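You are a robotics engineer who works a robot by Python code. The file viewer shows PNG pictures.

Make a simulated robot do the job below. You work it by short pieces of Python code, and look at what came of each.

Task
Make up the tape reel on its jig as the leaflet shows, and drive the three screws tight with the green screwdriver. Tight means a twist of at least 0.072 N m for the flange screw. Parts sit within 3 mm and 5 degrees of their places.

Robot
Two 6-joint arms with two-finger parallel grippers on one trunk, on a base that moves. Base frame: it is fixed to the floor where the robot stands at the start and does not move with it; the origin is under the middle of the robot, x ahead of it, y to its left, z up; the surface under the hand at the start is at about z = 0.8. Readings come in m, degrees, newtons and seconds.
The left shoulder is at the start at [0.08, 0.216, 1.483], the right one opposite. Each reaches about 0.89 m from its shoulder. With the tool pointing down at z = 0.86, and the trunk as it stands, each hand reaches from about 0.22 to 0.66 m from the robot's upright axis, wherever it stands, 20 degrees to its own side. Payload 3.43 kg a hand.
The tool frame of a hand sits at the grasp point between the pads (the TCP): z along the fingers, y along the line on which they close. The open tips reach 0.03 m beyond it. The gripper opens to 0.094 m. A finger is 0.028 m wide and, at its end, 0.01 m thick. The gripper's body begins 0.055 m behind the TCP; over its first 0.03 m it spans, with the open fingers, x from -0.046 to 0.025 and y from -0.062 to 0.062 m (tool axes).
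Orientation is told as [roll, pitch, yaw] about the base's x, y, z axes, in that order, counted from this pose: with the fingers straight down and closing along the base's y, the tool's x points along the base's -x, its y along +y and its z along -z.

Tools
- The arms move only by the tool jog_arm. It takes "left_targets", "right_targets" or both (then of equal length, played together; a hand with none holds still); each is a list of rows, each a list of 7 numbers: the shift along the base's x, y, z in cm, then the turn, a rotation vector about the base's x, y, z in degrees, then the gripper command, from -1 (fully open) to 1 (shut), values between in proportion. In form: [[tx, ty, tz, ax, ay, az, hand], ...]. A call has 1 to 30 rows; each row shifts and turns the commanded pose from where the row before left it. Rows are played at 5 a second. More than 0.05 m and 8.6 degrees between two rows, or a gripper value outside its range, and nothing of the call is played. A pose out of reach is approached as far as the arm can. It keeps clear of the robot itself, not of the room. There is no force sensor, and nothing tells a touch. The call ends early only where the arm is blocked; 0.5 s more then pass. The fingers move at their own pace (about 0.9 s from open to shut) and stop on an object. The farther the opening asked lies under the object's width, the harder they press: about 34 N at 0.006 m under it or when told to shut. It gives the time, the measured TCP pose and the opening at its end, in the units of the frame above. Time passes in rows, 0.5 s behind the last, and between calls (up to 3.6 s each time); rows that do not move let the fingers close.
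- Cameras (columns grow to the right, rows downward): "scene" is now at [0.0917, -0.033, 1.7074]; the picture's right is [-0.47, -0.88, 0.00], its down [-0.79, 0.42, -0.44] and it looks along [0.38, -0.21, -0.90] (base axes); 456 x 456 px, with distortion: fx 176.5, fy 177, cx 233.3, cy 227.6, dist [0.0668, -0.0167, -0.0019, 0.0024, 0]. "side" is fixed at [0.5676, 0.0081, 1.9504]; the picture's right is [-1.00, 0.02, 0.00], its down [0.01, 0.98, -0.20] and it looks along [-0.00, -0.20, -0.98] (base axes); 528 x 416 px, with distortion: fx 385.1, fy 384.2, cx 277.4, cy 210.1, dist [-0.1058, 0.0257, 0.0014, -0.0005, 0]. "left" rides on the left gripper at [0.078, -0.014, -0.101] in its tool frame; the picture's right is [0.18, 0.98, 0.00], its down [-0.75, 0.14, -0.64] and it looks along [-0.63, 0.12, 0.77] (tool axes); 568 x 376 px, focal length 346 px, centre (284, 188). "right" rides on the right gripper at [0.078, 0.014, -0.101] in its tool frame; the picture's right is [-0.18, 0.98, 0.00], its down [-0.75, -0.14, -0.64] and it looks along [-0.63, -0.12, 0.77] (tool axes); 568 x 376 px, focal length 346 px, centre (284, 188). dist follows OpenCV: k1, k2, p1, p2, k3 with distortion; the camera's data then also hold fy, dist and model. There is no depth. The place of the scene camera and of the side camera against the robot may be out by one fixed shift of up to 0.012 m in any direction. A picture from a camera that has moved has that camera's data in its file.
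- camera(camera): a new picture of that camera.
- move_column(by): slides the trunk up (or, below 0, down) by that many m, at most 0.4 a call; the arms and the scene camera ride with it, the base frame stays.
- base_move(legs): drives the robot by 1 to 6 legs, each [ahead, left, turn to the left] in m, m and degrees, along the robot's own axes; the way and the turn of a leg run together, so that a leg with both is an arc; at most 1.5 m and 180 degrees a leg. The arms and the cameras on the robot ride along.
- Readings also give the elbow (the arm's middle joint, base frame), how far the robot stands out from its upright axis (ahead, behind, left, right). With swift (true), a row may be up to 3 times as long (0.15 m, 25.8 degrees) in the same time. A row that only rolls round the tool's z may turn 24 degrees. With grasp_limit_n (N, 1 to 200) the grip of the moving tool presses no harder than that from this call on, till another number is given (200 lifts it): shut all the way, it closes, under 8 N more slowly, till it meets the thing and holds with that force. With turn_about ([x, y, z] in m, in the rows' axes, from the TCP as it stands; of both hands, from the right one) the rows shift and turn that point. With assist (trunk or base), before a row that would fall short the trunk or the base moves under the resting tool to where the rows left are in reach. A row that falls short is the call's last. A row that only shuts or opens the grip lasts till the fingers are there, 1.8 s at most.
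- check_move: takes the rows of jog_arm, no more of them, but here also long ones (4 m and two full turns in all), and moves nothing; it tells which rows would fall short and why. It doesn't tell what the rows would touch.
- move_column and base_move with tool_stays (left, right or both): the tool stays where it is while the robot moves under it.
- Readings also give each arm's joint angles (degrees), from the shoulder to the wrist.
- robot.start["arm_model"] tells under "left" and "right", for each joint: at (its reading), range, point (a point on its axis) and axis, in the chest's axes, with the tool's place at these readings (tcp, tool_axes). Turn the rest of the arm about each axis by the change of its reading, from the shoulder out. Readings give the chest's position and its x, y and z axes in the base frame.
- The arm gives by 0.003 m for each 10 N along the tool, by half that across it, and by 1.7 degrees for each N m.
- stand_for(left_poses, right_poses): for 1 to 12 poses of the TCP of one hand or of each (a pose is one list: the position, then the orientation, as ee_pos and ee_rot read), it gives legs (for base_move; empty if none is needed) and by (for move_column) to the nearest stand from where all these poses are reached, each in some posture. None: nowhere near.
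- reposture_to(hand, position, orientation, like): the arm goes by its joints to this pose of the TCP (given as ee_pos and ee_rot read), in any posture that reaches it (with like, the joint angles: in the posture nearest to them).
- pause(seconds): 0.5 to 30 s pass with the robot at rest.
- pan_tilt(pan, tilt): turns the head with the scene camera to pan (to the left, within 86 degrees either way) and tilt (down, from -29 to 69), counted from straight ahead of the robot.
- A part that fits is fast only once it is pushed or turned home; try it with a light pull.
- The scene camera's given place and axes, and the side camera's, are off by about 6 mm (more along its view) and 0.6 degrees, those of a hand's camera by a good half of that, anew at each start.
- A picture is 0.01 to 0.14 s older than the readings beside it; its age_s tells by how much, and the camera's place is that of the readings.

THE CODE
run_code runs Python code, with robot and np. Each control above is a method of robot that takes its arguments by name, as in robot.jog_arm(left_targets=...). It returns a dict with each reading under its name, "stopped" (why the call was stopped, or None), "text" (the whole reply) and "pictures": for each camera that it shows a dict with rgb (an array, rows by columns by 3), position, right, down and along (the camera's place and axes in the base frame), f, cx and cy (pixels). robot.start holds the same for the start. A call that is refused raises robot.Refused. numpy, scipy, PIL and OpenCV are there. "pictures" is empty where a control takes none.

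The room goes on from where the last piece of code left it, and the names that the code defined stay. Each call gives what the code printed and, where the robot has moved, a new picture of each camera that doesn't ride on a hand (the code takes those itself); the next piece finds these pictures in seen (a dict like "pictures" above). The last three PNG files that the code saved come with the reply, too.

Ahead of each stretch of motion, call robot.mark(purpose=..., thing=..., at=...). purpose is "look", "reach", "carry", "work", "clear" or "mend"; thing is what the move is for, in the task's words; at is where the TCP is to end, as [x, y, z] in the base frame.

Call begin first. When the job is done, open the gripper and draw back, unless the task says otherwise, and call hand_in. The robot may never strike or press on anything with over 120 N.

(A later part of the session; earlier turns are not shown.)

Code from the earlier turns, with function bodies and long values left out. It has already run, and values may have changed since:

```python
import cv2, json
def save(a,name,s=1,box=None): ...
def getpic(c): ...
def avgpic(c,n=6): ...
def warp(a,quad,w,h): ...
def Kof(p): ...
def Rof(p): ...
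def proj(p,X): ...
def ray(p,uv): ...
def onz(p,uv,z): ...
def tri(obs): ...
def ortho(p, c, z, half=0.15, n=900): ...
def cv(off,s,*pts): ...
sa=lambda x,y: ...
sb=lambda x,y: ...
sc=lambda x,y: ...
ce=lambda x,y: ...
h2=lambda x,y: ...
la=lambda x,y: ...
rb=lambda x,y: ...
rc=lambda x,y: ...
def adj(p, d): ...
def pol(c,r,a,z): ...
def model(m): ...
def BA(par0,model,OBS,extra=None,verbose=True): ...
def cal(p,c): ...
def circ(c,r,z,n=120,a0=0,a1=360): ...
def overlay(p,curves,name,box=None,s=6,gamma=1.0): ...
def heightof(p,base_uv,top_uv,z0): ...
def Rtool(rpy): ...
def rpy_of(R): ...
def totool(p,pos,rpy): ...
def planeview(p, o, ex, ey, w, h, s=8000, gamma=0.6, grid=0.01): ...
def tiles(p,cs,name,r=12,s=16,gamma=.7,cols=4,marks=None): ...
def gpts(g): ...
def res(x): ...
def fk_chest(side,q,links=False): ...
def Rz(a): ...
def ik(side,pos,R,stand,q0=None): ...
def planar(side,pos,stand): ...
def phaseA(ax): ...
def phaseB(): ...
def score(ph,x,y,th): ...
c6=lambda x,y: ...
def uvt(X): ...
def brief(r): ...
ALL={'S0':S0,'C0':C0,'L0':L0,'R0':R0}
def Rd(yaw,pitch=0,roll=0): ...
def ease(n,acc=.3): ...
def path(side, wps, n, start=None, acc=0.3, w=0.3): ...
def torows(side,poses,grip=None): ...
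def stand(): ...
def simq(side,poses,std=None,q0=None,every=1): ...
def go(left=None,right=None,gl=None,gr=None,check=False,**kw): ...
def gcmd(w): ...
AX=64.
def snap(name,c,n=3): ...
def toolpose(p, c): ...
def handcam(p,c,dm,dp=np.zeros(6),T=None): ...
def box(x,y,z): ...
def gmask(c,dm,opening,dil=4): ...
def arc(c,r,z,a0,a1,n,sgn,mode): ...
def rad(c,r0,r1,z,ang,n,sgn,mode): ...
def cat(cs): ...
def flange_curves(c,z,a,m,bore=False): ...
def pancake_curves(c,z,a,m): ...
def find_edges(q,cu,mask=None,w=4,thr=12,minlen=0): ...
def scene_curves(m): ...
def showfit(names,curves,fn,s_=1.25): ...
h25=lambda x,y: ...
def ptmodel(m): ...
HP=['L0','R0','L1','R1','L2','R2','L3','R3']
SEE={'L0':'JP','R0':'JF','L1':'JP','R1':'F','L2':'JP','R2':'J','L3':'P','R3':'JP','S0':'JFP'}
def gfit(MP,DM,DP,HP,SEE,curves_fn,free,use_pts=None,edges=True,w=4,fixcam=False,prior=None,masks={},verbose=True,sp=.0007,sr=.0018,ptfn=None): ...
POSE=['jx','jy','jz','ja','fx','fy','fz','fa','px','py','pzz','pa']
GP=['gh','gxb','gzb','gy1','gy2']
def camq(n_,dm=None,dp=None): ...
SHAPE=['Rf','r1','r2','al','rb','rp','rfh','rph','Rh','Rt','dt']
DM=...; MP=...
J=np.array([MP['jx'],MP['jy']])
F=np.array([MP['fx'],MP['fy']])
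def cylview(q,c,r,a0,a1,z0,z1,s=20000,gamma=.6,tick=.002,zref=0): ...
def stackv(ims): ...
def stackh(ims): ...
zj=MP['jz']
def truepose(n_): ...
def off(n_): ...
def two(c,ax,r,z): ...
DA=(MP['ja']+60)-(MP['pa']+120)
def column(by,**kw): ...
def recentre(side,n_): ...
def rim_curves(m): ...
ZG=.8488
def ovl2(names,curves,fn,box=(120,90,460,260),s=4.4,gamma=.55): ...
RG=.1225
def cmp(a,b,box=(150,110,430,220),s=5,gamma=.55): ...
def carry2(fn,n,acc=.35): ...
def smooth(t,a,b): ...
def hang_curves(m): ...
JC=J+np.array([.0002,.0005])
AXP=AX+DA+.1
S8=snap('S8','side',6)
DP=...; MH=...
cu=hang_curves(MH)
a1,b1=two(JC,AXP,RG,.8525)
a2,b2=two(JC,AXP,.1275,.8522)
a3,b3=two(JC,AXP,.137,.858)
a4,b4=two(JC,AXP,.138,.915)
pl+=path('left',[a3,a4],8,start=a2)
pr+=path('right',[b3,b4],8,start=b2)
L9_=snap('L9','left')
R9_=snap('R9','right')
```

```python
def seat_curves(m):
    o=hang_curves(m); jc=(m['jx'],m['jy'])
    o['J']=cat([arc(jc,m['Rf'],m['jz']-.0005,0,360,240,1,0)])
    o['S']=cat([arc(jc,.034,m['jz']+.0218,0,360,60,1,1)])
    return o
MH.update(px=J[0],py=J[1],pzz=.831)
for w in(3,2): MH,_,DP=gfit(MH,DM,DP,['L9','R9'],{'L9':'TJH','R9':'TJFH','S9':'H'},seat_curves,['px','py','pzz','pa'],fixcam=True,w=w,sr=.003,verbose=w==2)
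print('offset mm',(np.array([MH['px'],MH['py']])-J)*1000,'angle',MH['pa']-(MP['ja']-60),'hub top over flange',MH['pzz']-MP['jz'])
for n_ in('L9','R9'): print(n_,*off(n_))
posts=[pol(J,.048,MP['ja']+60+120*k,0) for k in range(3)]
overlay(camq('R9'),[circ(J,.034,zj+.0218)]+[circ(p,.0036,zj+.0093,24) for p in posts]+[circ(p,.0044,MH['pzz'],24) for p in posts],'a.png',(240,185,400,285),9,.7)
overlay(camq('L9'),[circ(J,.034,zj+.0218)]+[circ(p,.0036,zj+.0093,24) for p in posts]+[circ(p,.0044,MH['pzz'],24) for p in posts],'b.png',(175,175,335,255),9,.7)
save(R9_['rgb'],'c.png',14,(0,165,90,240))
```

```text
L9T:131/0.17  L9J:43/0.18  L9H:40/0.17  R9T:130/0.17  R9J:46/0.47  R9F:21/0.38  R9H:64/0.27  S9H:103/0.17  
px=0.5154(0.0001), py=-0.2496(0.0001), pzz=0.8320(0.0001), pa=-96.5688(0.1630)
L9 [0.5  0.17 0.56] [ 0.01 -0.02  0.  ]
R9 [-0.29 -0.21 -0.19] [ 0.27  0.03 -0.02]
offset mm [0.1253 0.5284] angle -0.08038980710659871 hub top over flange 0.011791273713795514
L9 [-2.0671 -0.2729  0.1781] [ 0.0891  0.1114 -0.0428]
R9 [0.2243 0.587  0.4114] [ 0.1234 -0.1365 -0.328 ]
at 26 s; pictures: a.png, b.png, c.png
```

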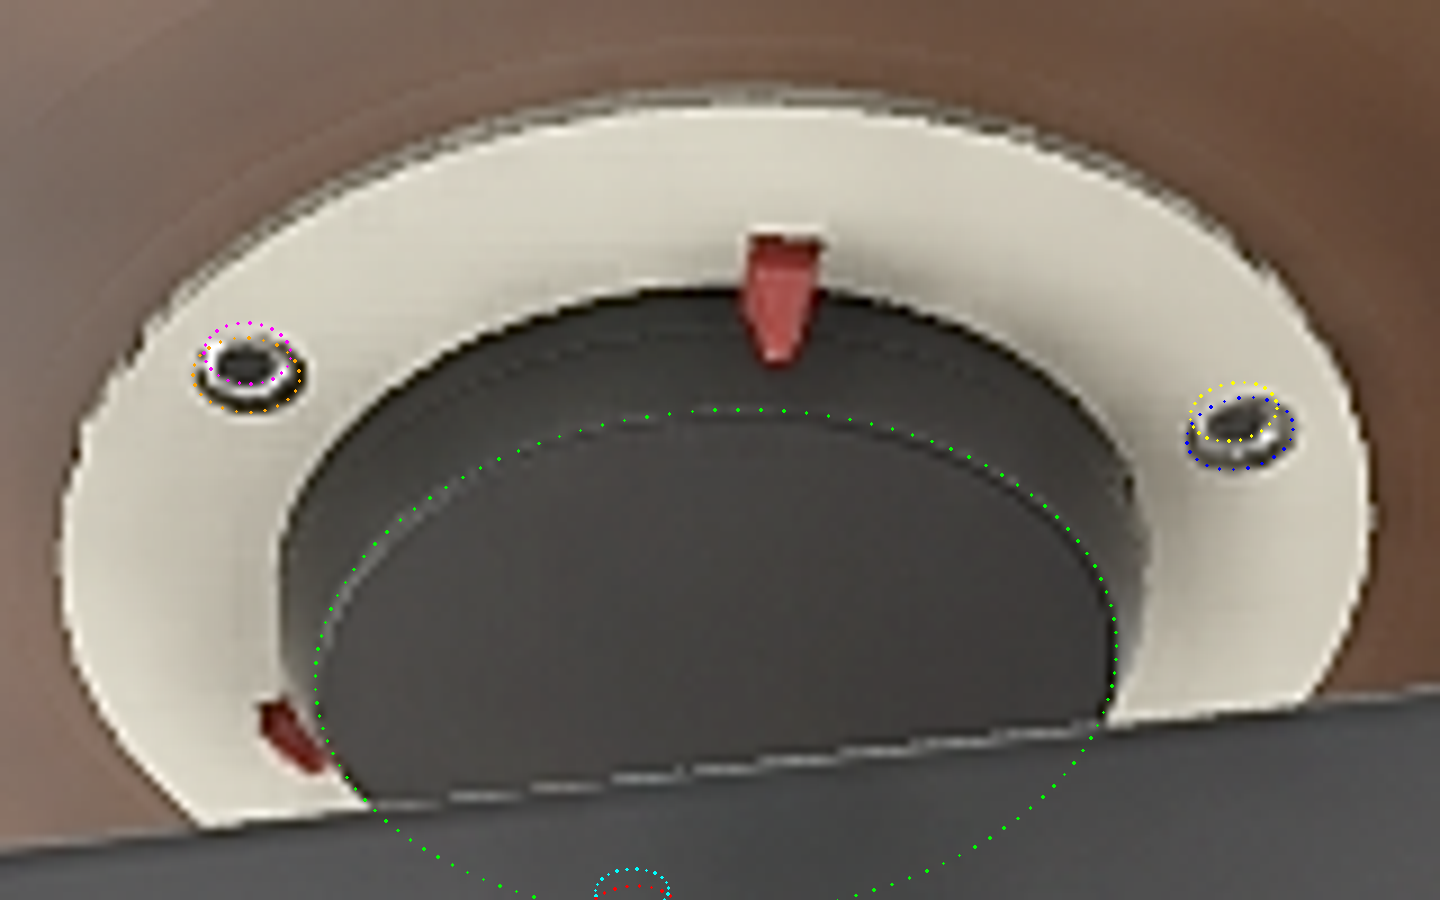

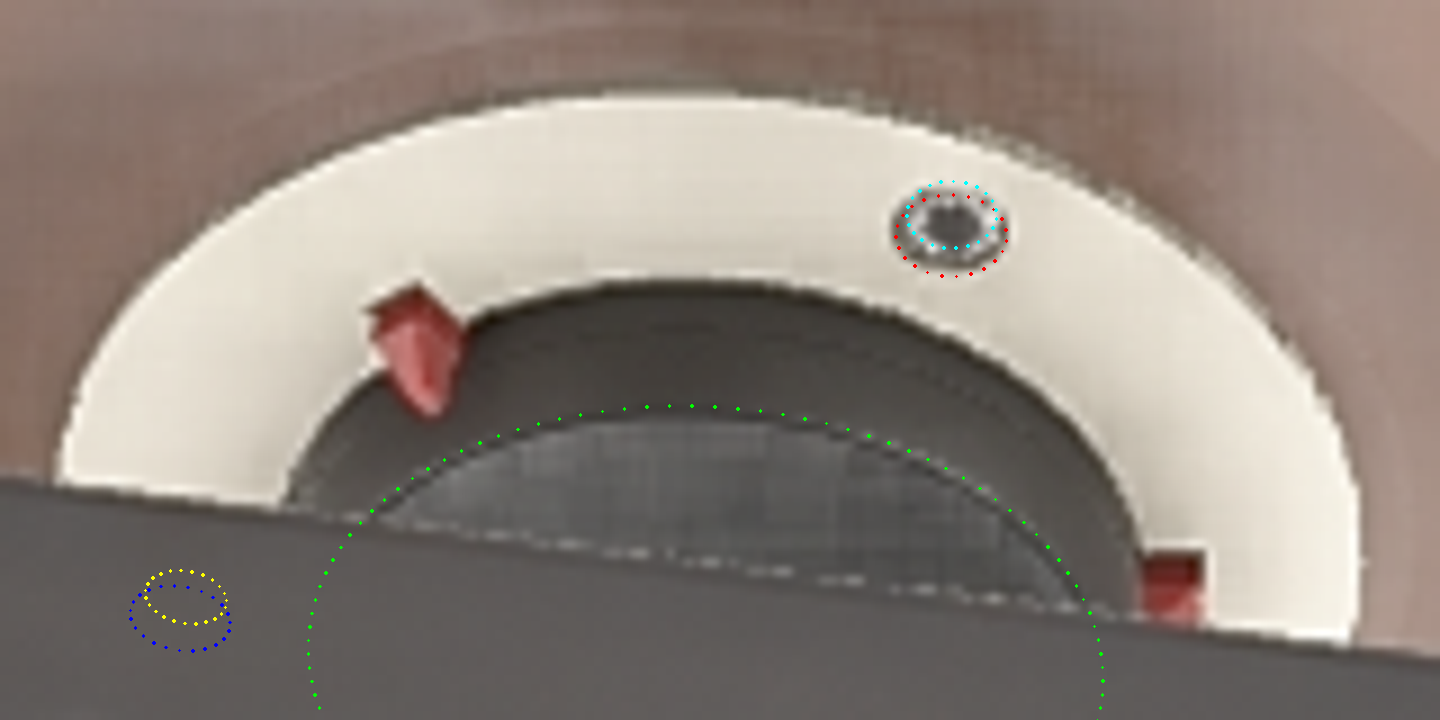

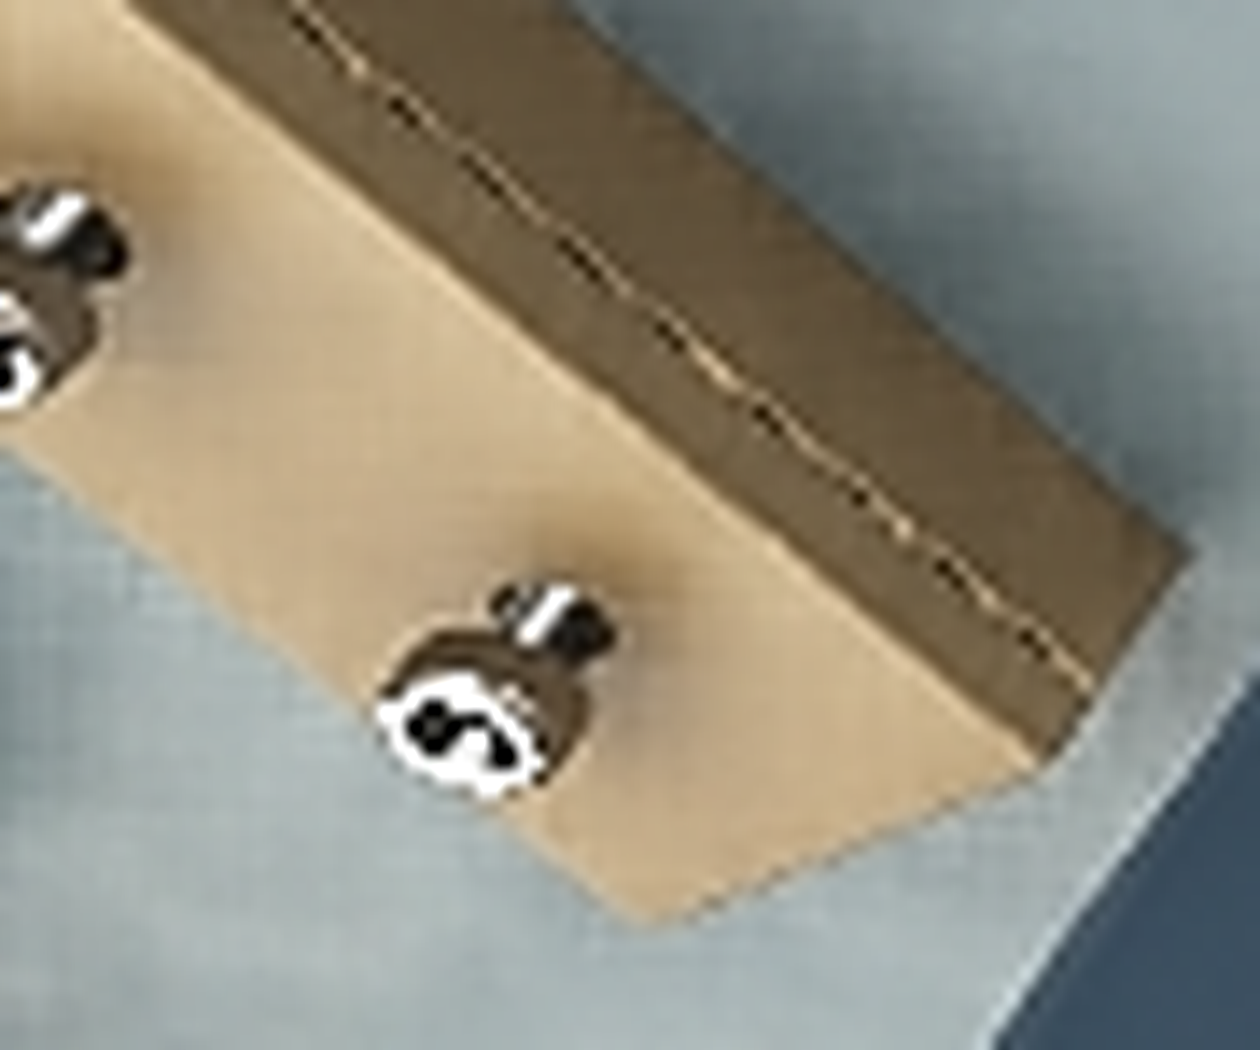

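```python
recentre('left','L9'); recentre('right','R9')
DB=(MP['ja']+120)-MP['fa']; print('turn',DB)
RR=.1232
def twoF(c,fa,z,r=RR):
    a=fa+19; b=fa-120-19
    return (pol(c,r,a,z),Rd(a+90)),(pol(c,r,b,z),Rd(b+90))
for nm,(a,b) in dict(pre=twoF(F,MP['fa'],.89),pick=twoF(F,MP['fa'],.847),up=twoF(F,MP['fa'],.885),over=twoF(J,MP['fa']+DB,.885),place=twoF(J,MP['fa']+DB,.86)).items():
    ql=simq('left',[a],q0=[-40,25,0,70,0,-95,-125])[0]; qr=simq('right',[b])[0]
    print(nm,ql.round(1),qr.round(1))
a,b=twoF(F,MP['fa'],.888)
pl=path('left',[a],18); pr=path('right',[(np.array([.385,-.47,.90]),Rd(18)),b],18)
print(simq('left',pl,every=4).round(1)); print(simq('right',pr,every=4).round(1))
go(pl,pr,gcmd(.036),gcmd(.036),check=True)
```

```text
turn 39.93743742308848
pre [ -52.8   37.7    0.    52.     0.   -89.7 -130.2    0.    25.3] [  34.7   16.8    0.    85.8    0.  -102.6  -53.7    0.    12.4]
pick [ -52.8   40.2    0.    39.4    0.   -79.7 -130.2    0.    35.3] [ 34.7  16.6   0.   78.4   0.  -95.  -53.7   0.   20. ]
up [ -52.8   37.8    0.    50.8    0.   -88.6 -130.2    0.    26.4] [  34.7   16.7    0.    85.     0.  -101.7  -53.7    0.    13.3]
over [ -28.     3.     0.   103.     0.  -106.  -115.1    0.     9. ] [-10.6  26.8   0.   69.7   0.  -96.5 -48.3   0.   18.5]
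place [ -28.     2.5    0.    99.1    0.  -101.6 -115.1    0.    13.4] [-10.6  27.    0.   64.9   0.  -91.8 -48.3   0.   23.2]
[[ -18.4   21.7    0.    83.     0.  -104.7  -98.8    0.    10.3]
 [ -26.3   21.8    0.    81.9    0.  -103.7 -104.6    0.    11.3]
 [ -36.8   24.5    0.    76.3    0.  -100.8 -113.     0.    14.2]
 [ -46.4   30.4    0.    65.4    0.   -95.7 -122.3    0.    19.3]
 [ -52.5   37.3    0.    52.4    0.   -89.7 -129.8    0.    25.3]
 [ -52.8   37.7    0.    51.5    0.   -89.3 -130.2    0.    25.7]]
[[  -5.6   -0.4    0.   112.4    0.  -112.   -57.4    0.     3. ]
 [   4.1    1.9    0.   108.3    0.  -110.3  -57.5    0.     4.7]
 [  16.1    6.5    0.   101.3    0.  -107.8  -56.6    0.     7.2]
 [  27.    11.9    0.    93.     0.  -104.9  -55.2    0.    10.1]
 [  34.3   16.5    0.    85.8    0.  -102.4  -53.8    0.    12.6]
 [  34.7   16.8    0.    85.5    0.  -102.3  -53.7    0.    12.7]]
left_targets 18 max step cm 2.31 deg 4.72
right_targets 18 max step cm 2.18 deg 3.29
every row is in reach
at 26 s; pictures: scene, side
```

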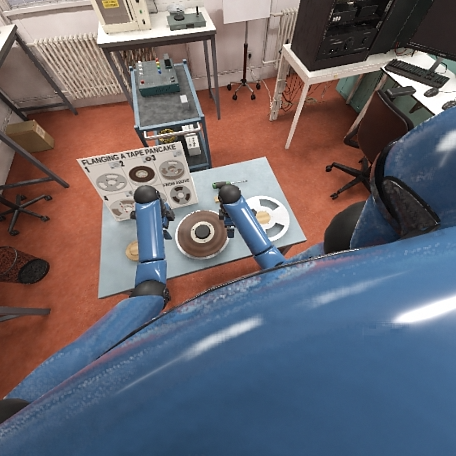

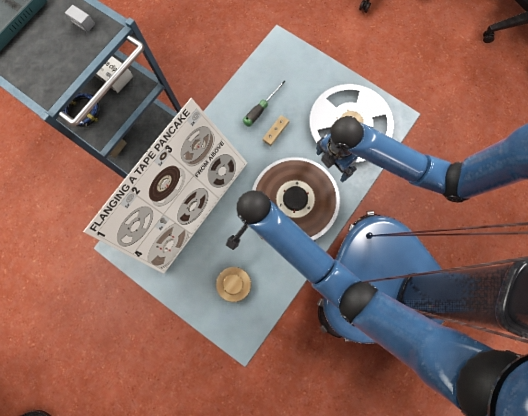

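```python
a,b=twoF(F,MP['fa'],.866)
pl=path('left',[(np.array([.43,-.35,.892]),Rd(-196)),a],20); pr=path('right',[(np.array([.385,-.47,.90]),Rd(18)),(np.array([.332,-.597,.885]),Rd(-1)),b],20)
robot.mark(purpose='reach',thing='second flange',at=[float(v) for v in twoF(F,MP['fa'],.847)[1][0]])
r=go(pl,pr,gcmd(.036),gcmd(.036))
L10=snap('L10','left'); R10=snap('R10','right')
save(L10['rgb'],'a.png',2.5); save(R10['rgb'],'b.png',2.5)
```

```text
t 30.9 stopped None
  left [0.388, -0.3884, 0.8652] [0.0, 0.3, 152.5] open 0.0366 [-52.8, 38.2, 0.0, 46.7, -0.2, -84.7, -130.2]  read-cmd mm [ 0.   1.2 -0.8] deg [-0.14 -0.27 -0.07]
  right [0.3219, -0.6209, 0.8665] [-0.1, -0.3, -5.5] open 0.0366 [34.7, 16.4, 0.0, 82.3, 0.1, -98.5, -53.5]  read-cmd mm [2.3 0.7 0.5] deg [-0.13 -0.29 -0.07]
  base [0.1011, 0.0029, -24.4] chest [0.1003, 0.0009, 1.3986]
at 31 s; pictures: scene, side, a.png, b.png
```

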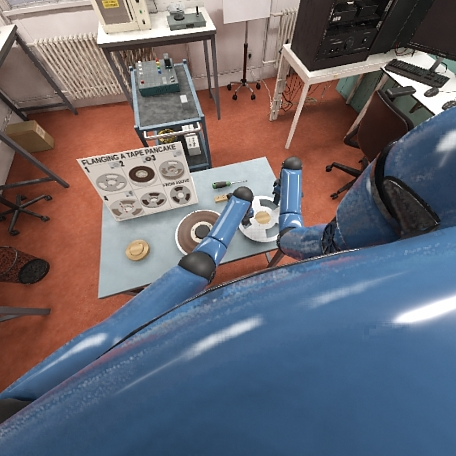

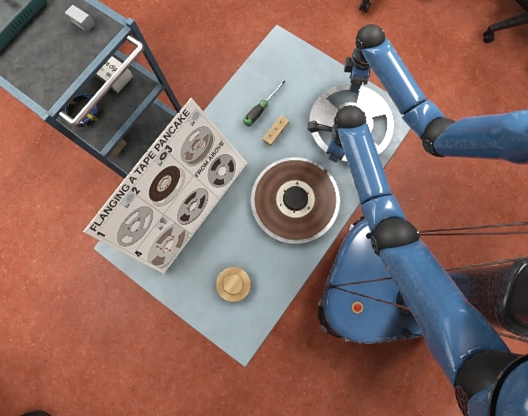

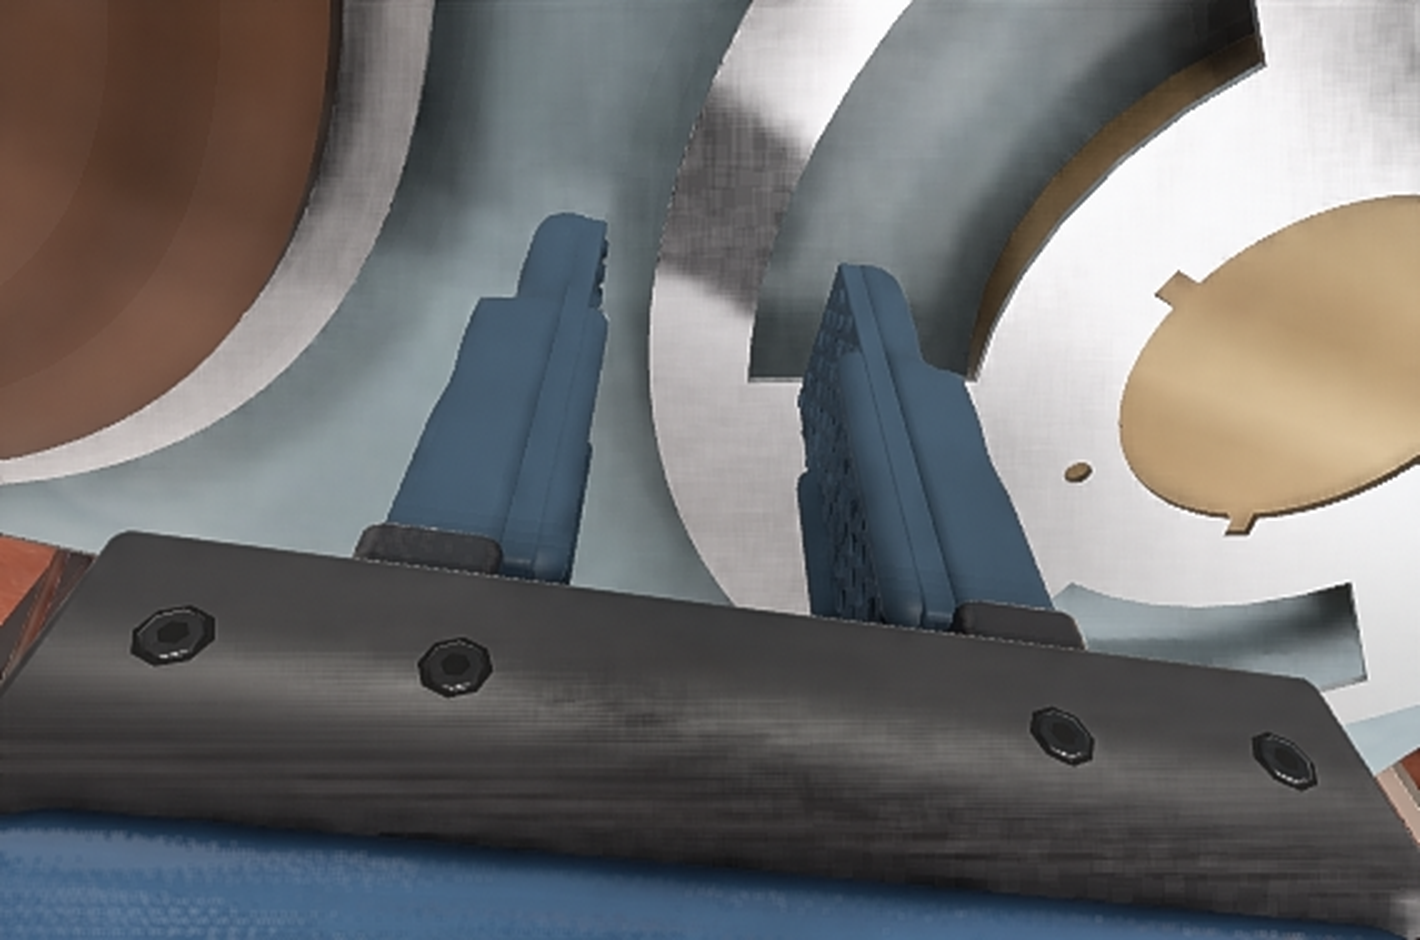

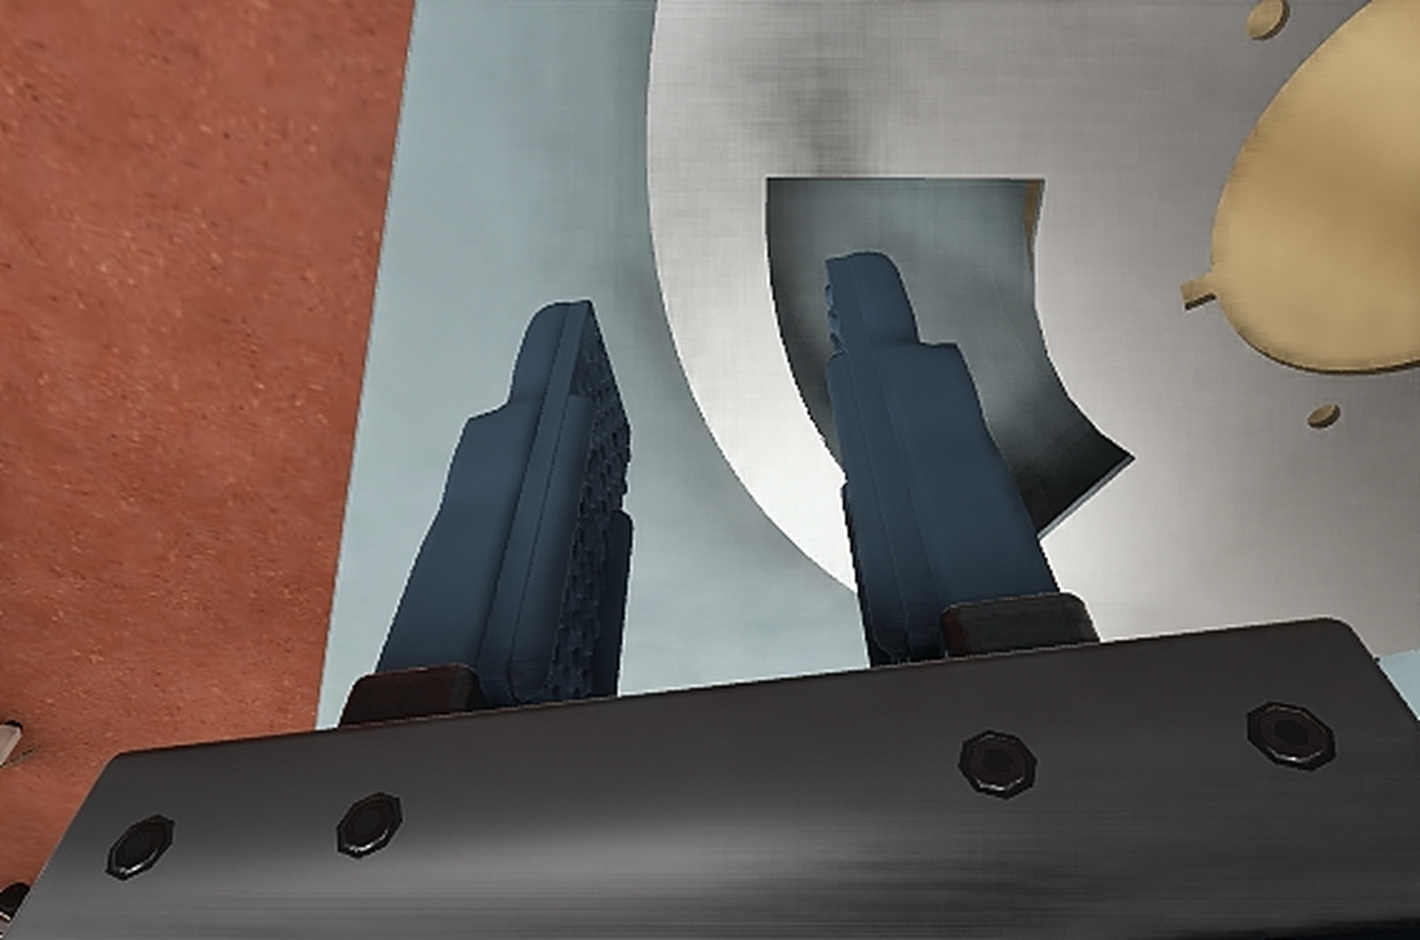

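```python
_,_,DP=gfit(MP,DM,DP,['L10','R10'],{'L10':'F','R10':'F'},scene_curves,[],fixcam=True,w=5,verbose=False)
HP2=HP+['L10','R10']; SEE2=dict(SEE,L10='F',R10='F')
MP,DM,DP=gfit(MP,DM,DP,HP2,SEE2,scene_curves,POSE+SHAPE+GP,w=2)
J=np.array([MP['jx'],MP['jy']]);F=np.array([MP['fx'],MP['fy']]); zj=MP['jz']
for n_ in('L10','R10'): print(n_,*off(n_))
zf=MP['fz']
a=cylview(camq('L10'),F,MP['rb'],165,235,zf-.006,zf+.003,zref=zf,tick=.001,s=30000)
b=cylview(camq('R10'),F,MP['rb'],-65,5,zf-.006,zf+.003,zref=zf,tick=.001,s=30000)
c=cylview(camq('L10'),F,MP['r1'],25,65,zf-.006,zf+.003,zref=zf,tick=.001,s=30000)
save(stackv([a,b,c]),'a.png')
showfit(['L10','R10'],{'F':scene_curves(MP)['F']},'b.png',1.4)
```

```text
L0J:42/0.14  L0P:182/0.14  R0J:20/0.12  R0F:90/0.08  L1J:80/0.10  L1P:127/0.14  R1F:106/0.10  L2J:9/0.07  L2P:112/0.11  R2J:98/0.12  L3P:112/0.13  R3J:8/0.20  R3P:164/0.13  S0J:204/0.10  S0P:246/0.15  S1F:199/0.17  S1P:241/0.14  S2J:204/0.10  L10F:53/0.15  R10F:58/0.19  
jx=0.5155(0.0003), jy=-0.2500(0.0003), jz=0.8201(0.0006), ja=-36.4880(0.0685), fx=0.3315(0.0004), fy=-0.4988(0.0003), fz=0.8217(0.0006), fa=43.5863(0.0702), px=0.6996(0.0004), py=-0.0008(0.0004), pzz=0.8307(0.0005), pa=-71.4546(0.0912), Rf=0.1334(0.0001), r1=0.0678(0.0001), r2=0.1137(0.0001), al=29.9111(0.0353), rb=0.0379(0.0000), rp=0.0480(0.0001), rfh=0.0029(0.0001), rph=0.0044(0.0000), Rh=0.0572(0.0001), Rt=0.1223(0.0002), dt=0.0028(0.0002), gh=0.0481(0.0002), gxb=0.0244(0.0004), gzb=-0.0642(0.0004), gy1=0.0396(0.0003), gy2=0.0218(0.0002)
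left [-0.38  2.37  3.23] [-0.17 -0.03 -0.05]
right [-1.16 -2.89  4.9 ] [ 0.36 -0.05 -0.17]
side [5.78 2.79 4.93] [-0.21 -0.58 -0.04]
L0 [-0.    0.69  0.28] [0.05 0.02 0.05]
R0 [ 0.38 -0.15 -0.48] [ 0.01 -0.04 -0.09]
L1 [ 0.58  0.66 -0.75] [ 0.01  0.05 -0.08]
R1 [ 1.02 -0.76  0.3 ] [-0.02 -0.08 -0.04]
L2 [-0.21 -0.32 -0.09] [-0.02 -0.   -0.03]
R2 [-0.06  0.2  -0.06] [ 0.03  0.   -0.07]
L3 [-0.04  0.22 -0.17] [ 0.02 -0.01 -0.  ]
R3 [-0.76 -0.06  0.22] [ 0.04  0.   -0.02]
L10 [-0.39 -0.27  0.23] [-0.01 -0.06 -0.02]
R10 [-0.46 -0.23  0.54] [0.02 0.04 0.02]
L10 [-0.0751  0.5742 -0.4484] [-0.1636 -0.288  -0.0887]
R10 [ 1.6189 -0.1901  0.8651] [-0.1168 -0.1745 -0.0749]
at 31 s; pictures: a.png, b.png
```

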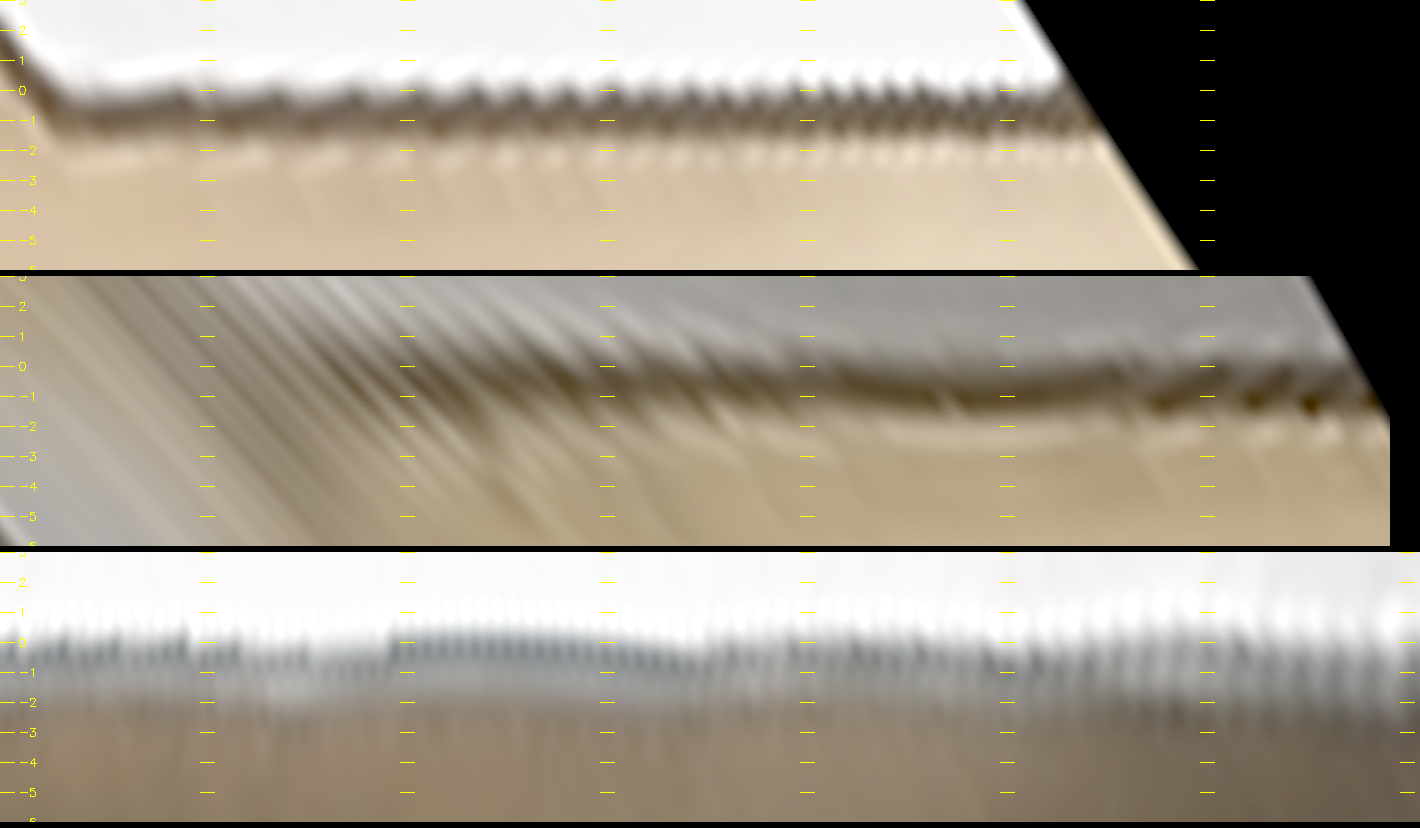

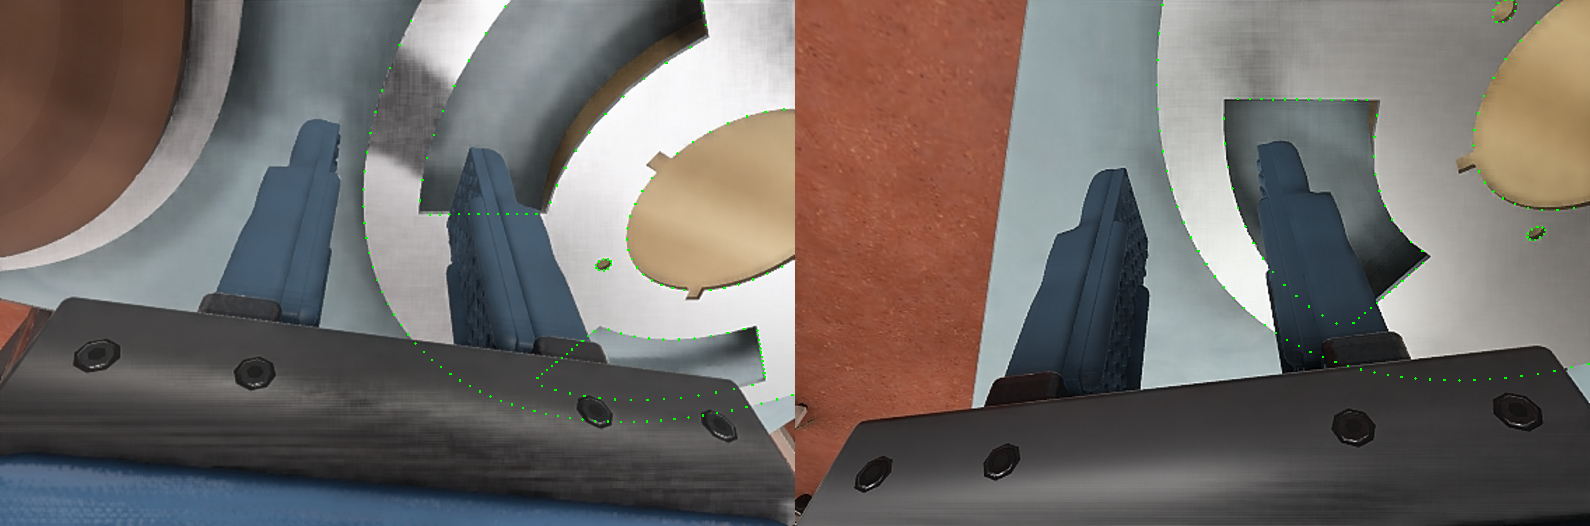

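```python
recentre('left','L10'); recentre('right','R10')
DB=(MP['ja']+120)-MP['fa']; ZF=.8465
a,b=twoF(F,MP['fa'],ZF)
pl=path('left',[a],6)+[a]*2; pr=path('right',[b],6)+[b]*2
g=[gcmd(.036)]*7+[1.]
r=go(pl,pr,g,g,grasp_limit_n=14)
L11=snap('L11','left'); R11=snap('R11','right')
save(L11['rgb'],'a.png',2.5); save(R11['rgb'],'b.png',2.5)
_,_,DP=gfit(MP,DM,DP,['L11','R11'],{'L11':'F','R11':'F'},scene_curves,[],fixcam=True,w=4)
for n_ in('L11','R11'): print(n_,*off(n_))
```

```text
t 33.9 stopped None
  left [0.3916, -0.3891, 0.8449] [0.3, 0.2, 152.3] open 0.0199 [-52.6, 39.6, 0.0, 40.5, 0.0, -79.7, -130.8]  read-cmd mm [ 3.3  0.4 -1.6] deg [-0.36 -0.04 -0.29]
  right [0.3194, -0.6219, 0.8457] [0.1, -0.1, -5.1] open 0.0195 [34.9, 16.2, 0.0, 78.7, 0.2, -94.9, -54.2]  read-cmd mm [-0.5 -0.4 -0.8] deg [ 0.09 -0.11  0.31]
  base [0.1011, 0.0029, -24.4] chest [0.1005, 0.0004, 1.3986]
L11F:30/0.20  R11F:41/0.27  

L11 [-1.54 -0.4  -0.24] [ 0.05 -0.03 -0.04]
R11 [-0.8   0.67 -0.75] [-0.04  0.07  0.14]
L11 [ 1.1559 -0.5812 -1.0305] [-0.3031 -0.0568 -0.3609]
R11 [-1.4844 -0.1703 -1.7846] [ 0.0511 -0.0552  0.4098]
at 34 s; pictures: scene, side, a.png, b.png
```

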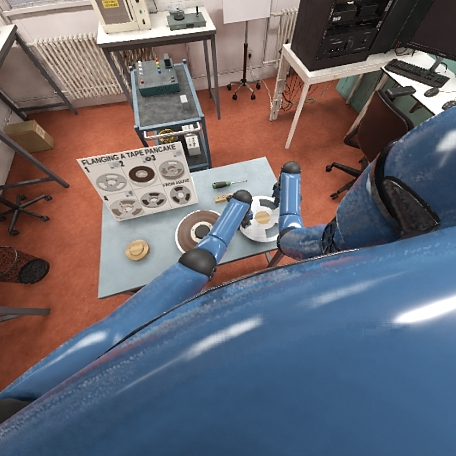

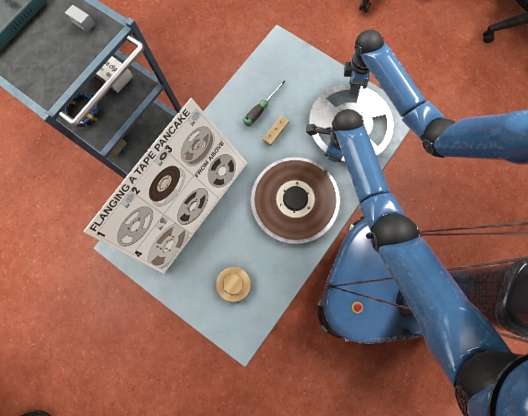

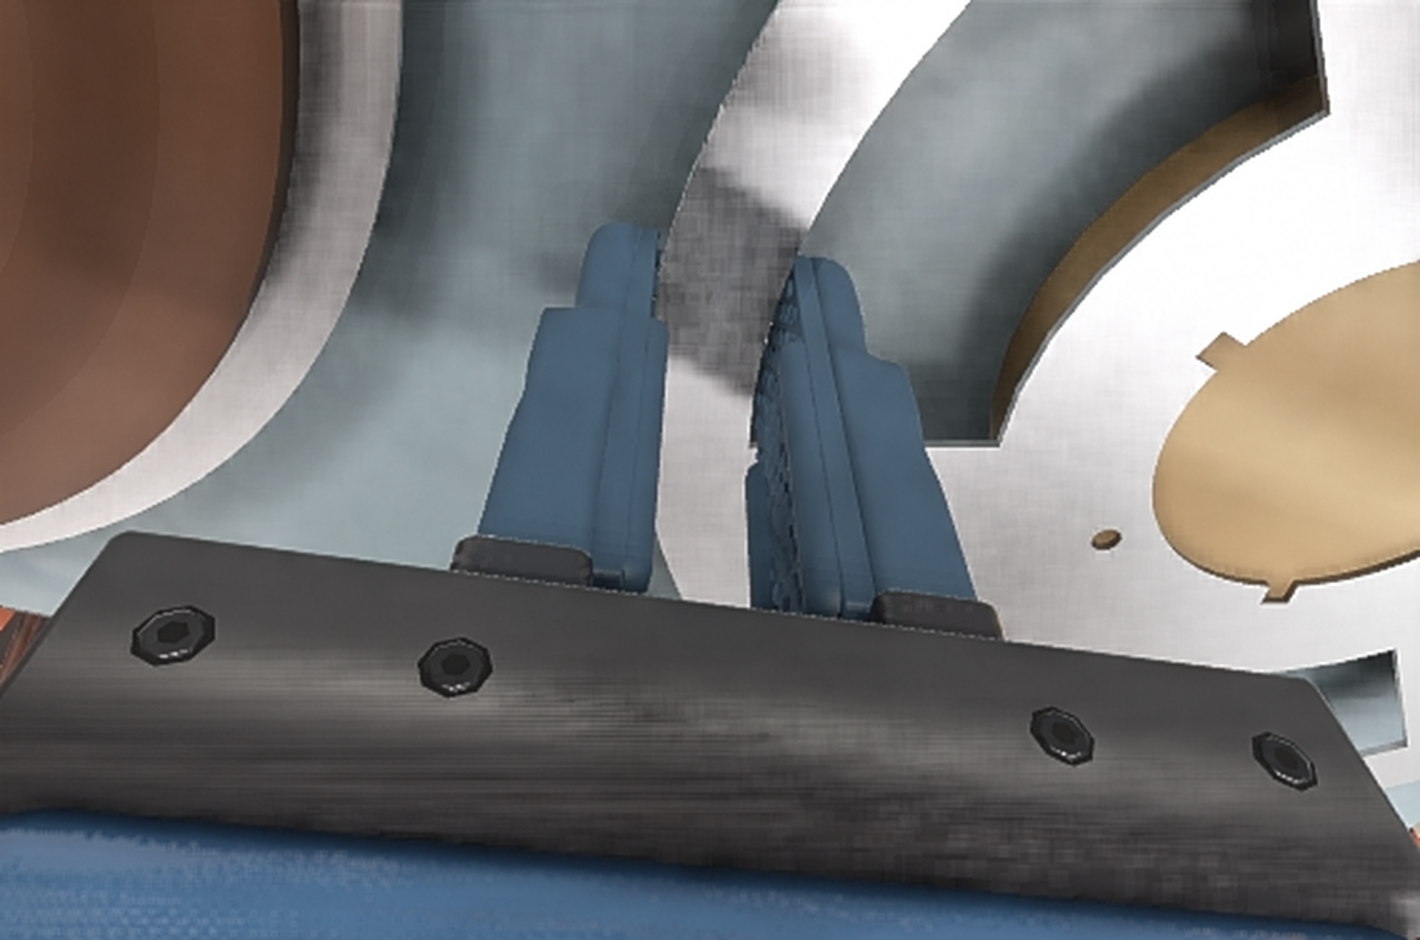

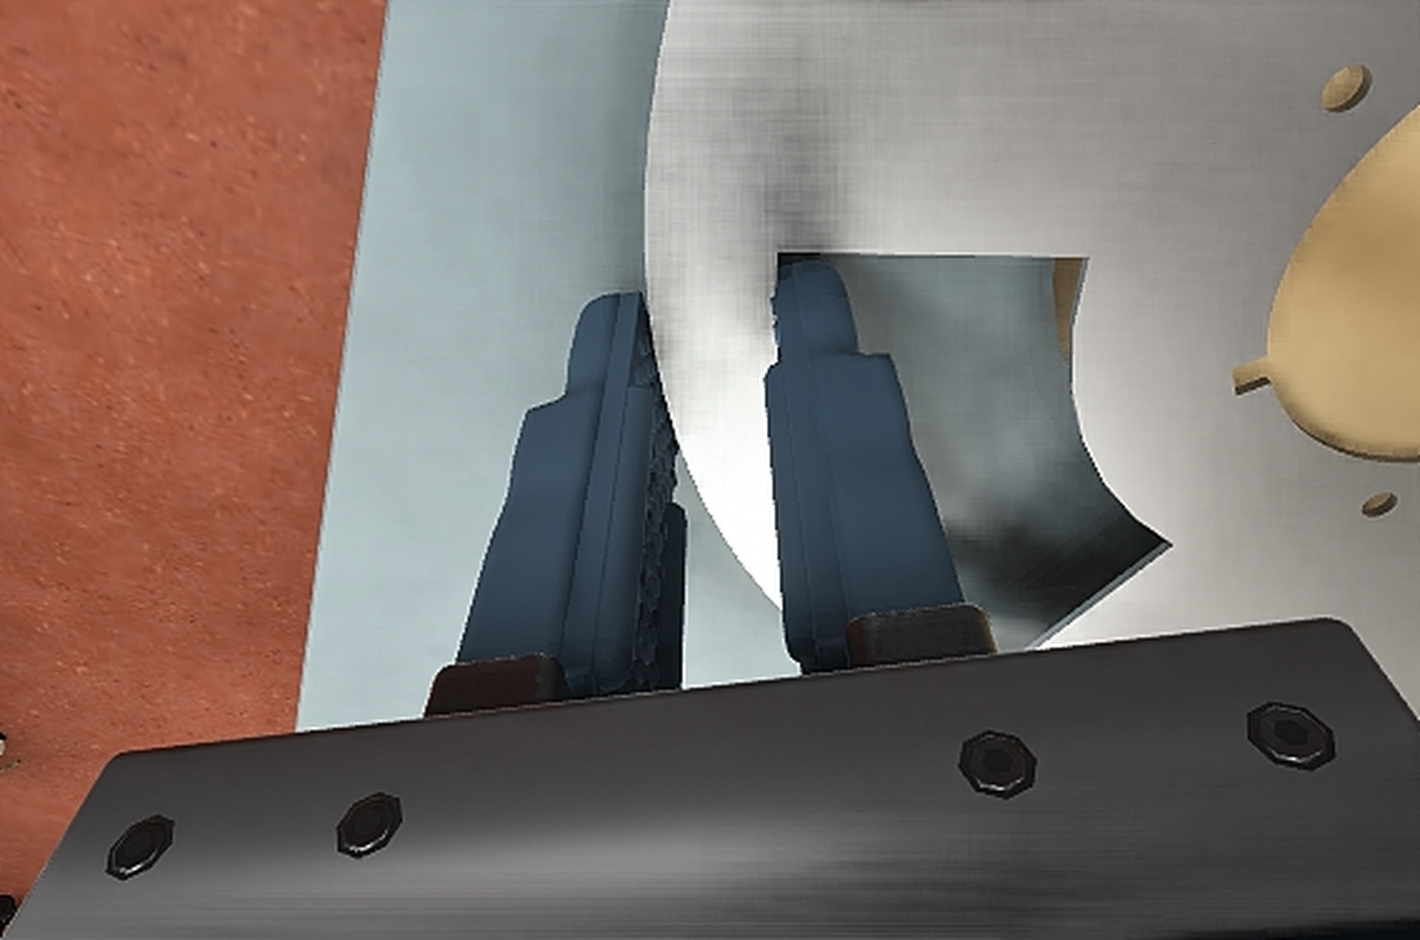

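```python
robot.mark(purpose='carry',thing='second flange',at=[float(v) for v in twoF(J,MP['fa']+DB,.861)[1][0]])
a,b=twoF(F,MP['fa'],.885)
r=go(path('left',[a],7),path('right',[b],7))
L12=snap('L12','left'); R12=snap('R12','right')
def blend(a,b,s=2.5):
    A=ALL[a]['rgb'].mean(2); B=ALL[b]['rgb'].mean(2); im=np.dstack([A,B,B]).astype(np.uint8)
    return cv2.resize(im,None,fx=s,fy=s,interpolation=cv2.INTER_CUBIC)
save(blend('L11','L12'),'a.png'); save(blend('R11','R12'),'b.png')
```

```text
t 35.8 stopped None
  left [0.3902, -0.3905, 0.8829] [0.5, 0.5, 151.9] open 0.0195 [-52.7, 37.1, 0.0, 52.0, 0.0, -88.4, -131.0]  read-cmd mm [ 1.9 -1.  -2.1] deg [-0.68 -0.21 -0.69]
  right [0.3179, -0.6222, 0.8837] [0.3, -0.1, -4.9] open 0.0193 [35.0, 16.6, 0.0, 85.0, 0.3, -101.8, -54.4]  read-cmd mm [-2.  -0.7 -1.3] deg [ 0.29 -0.13  0.51]
  base [0.1011, 0.0029, -24.4] chest [0.1003, -0.0008, 1.3971]
at 36 s; pictures: scene, side, a.png, b.png
```

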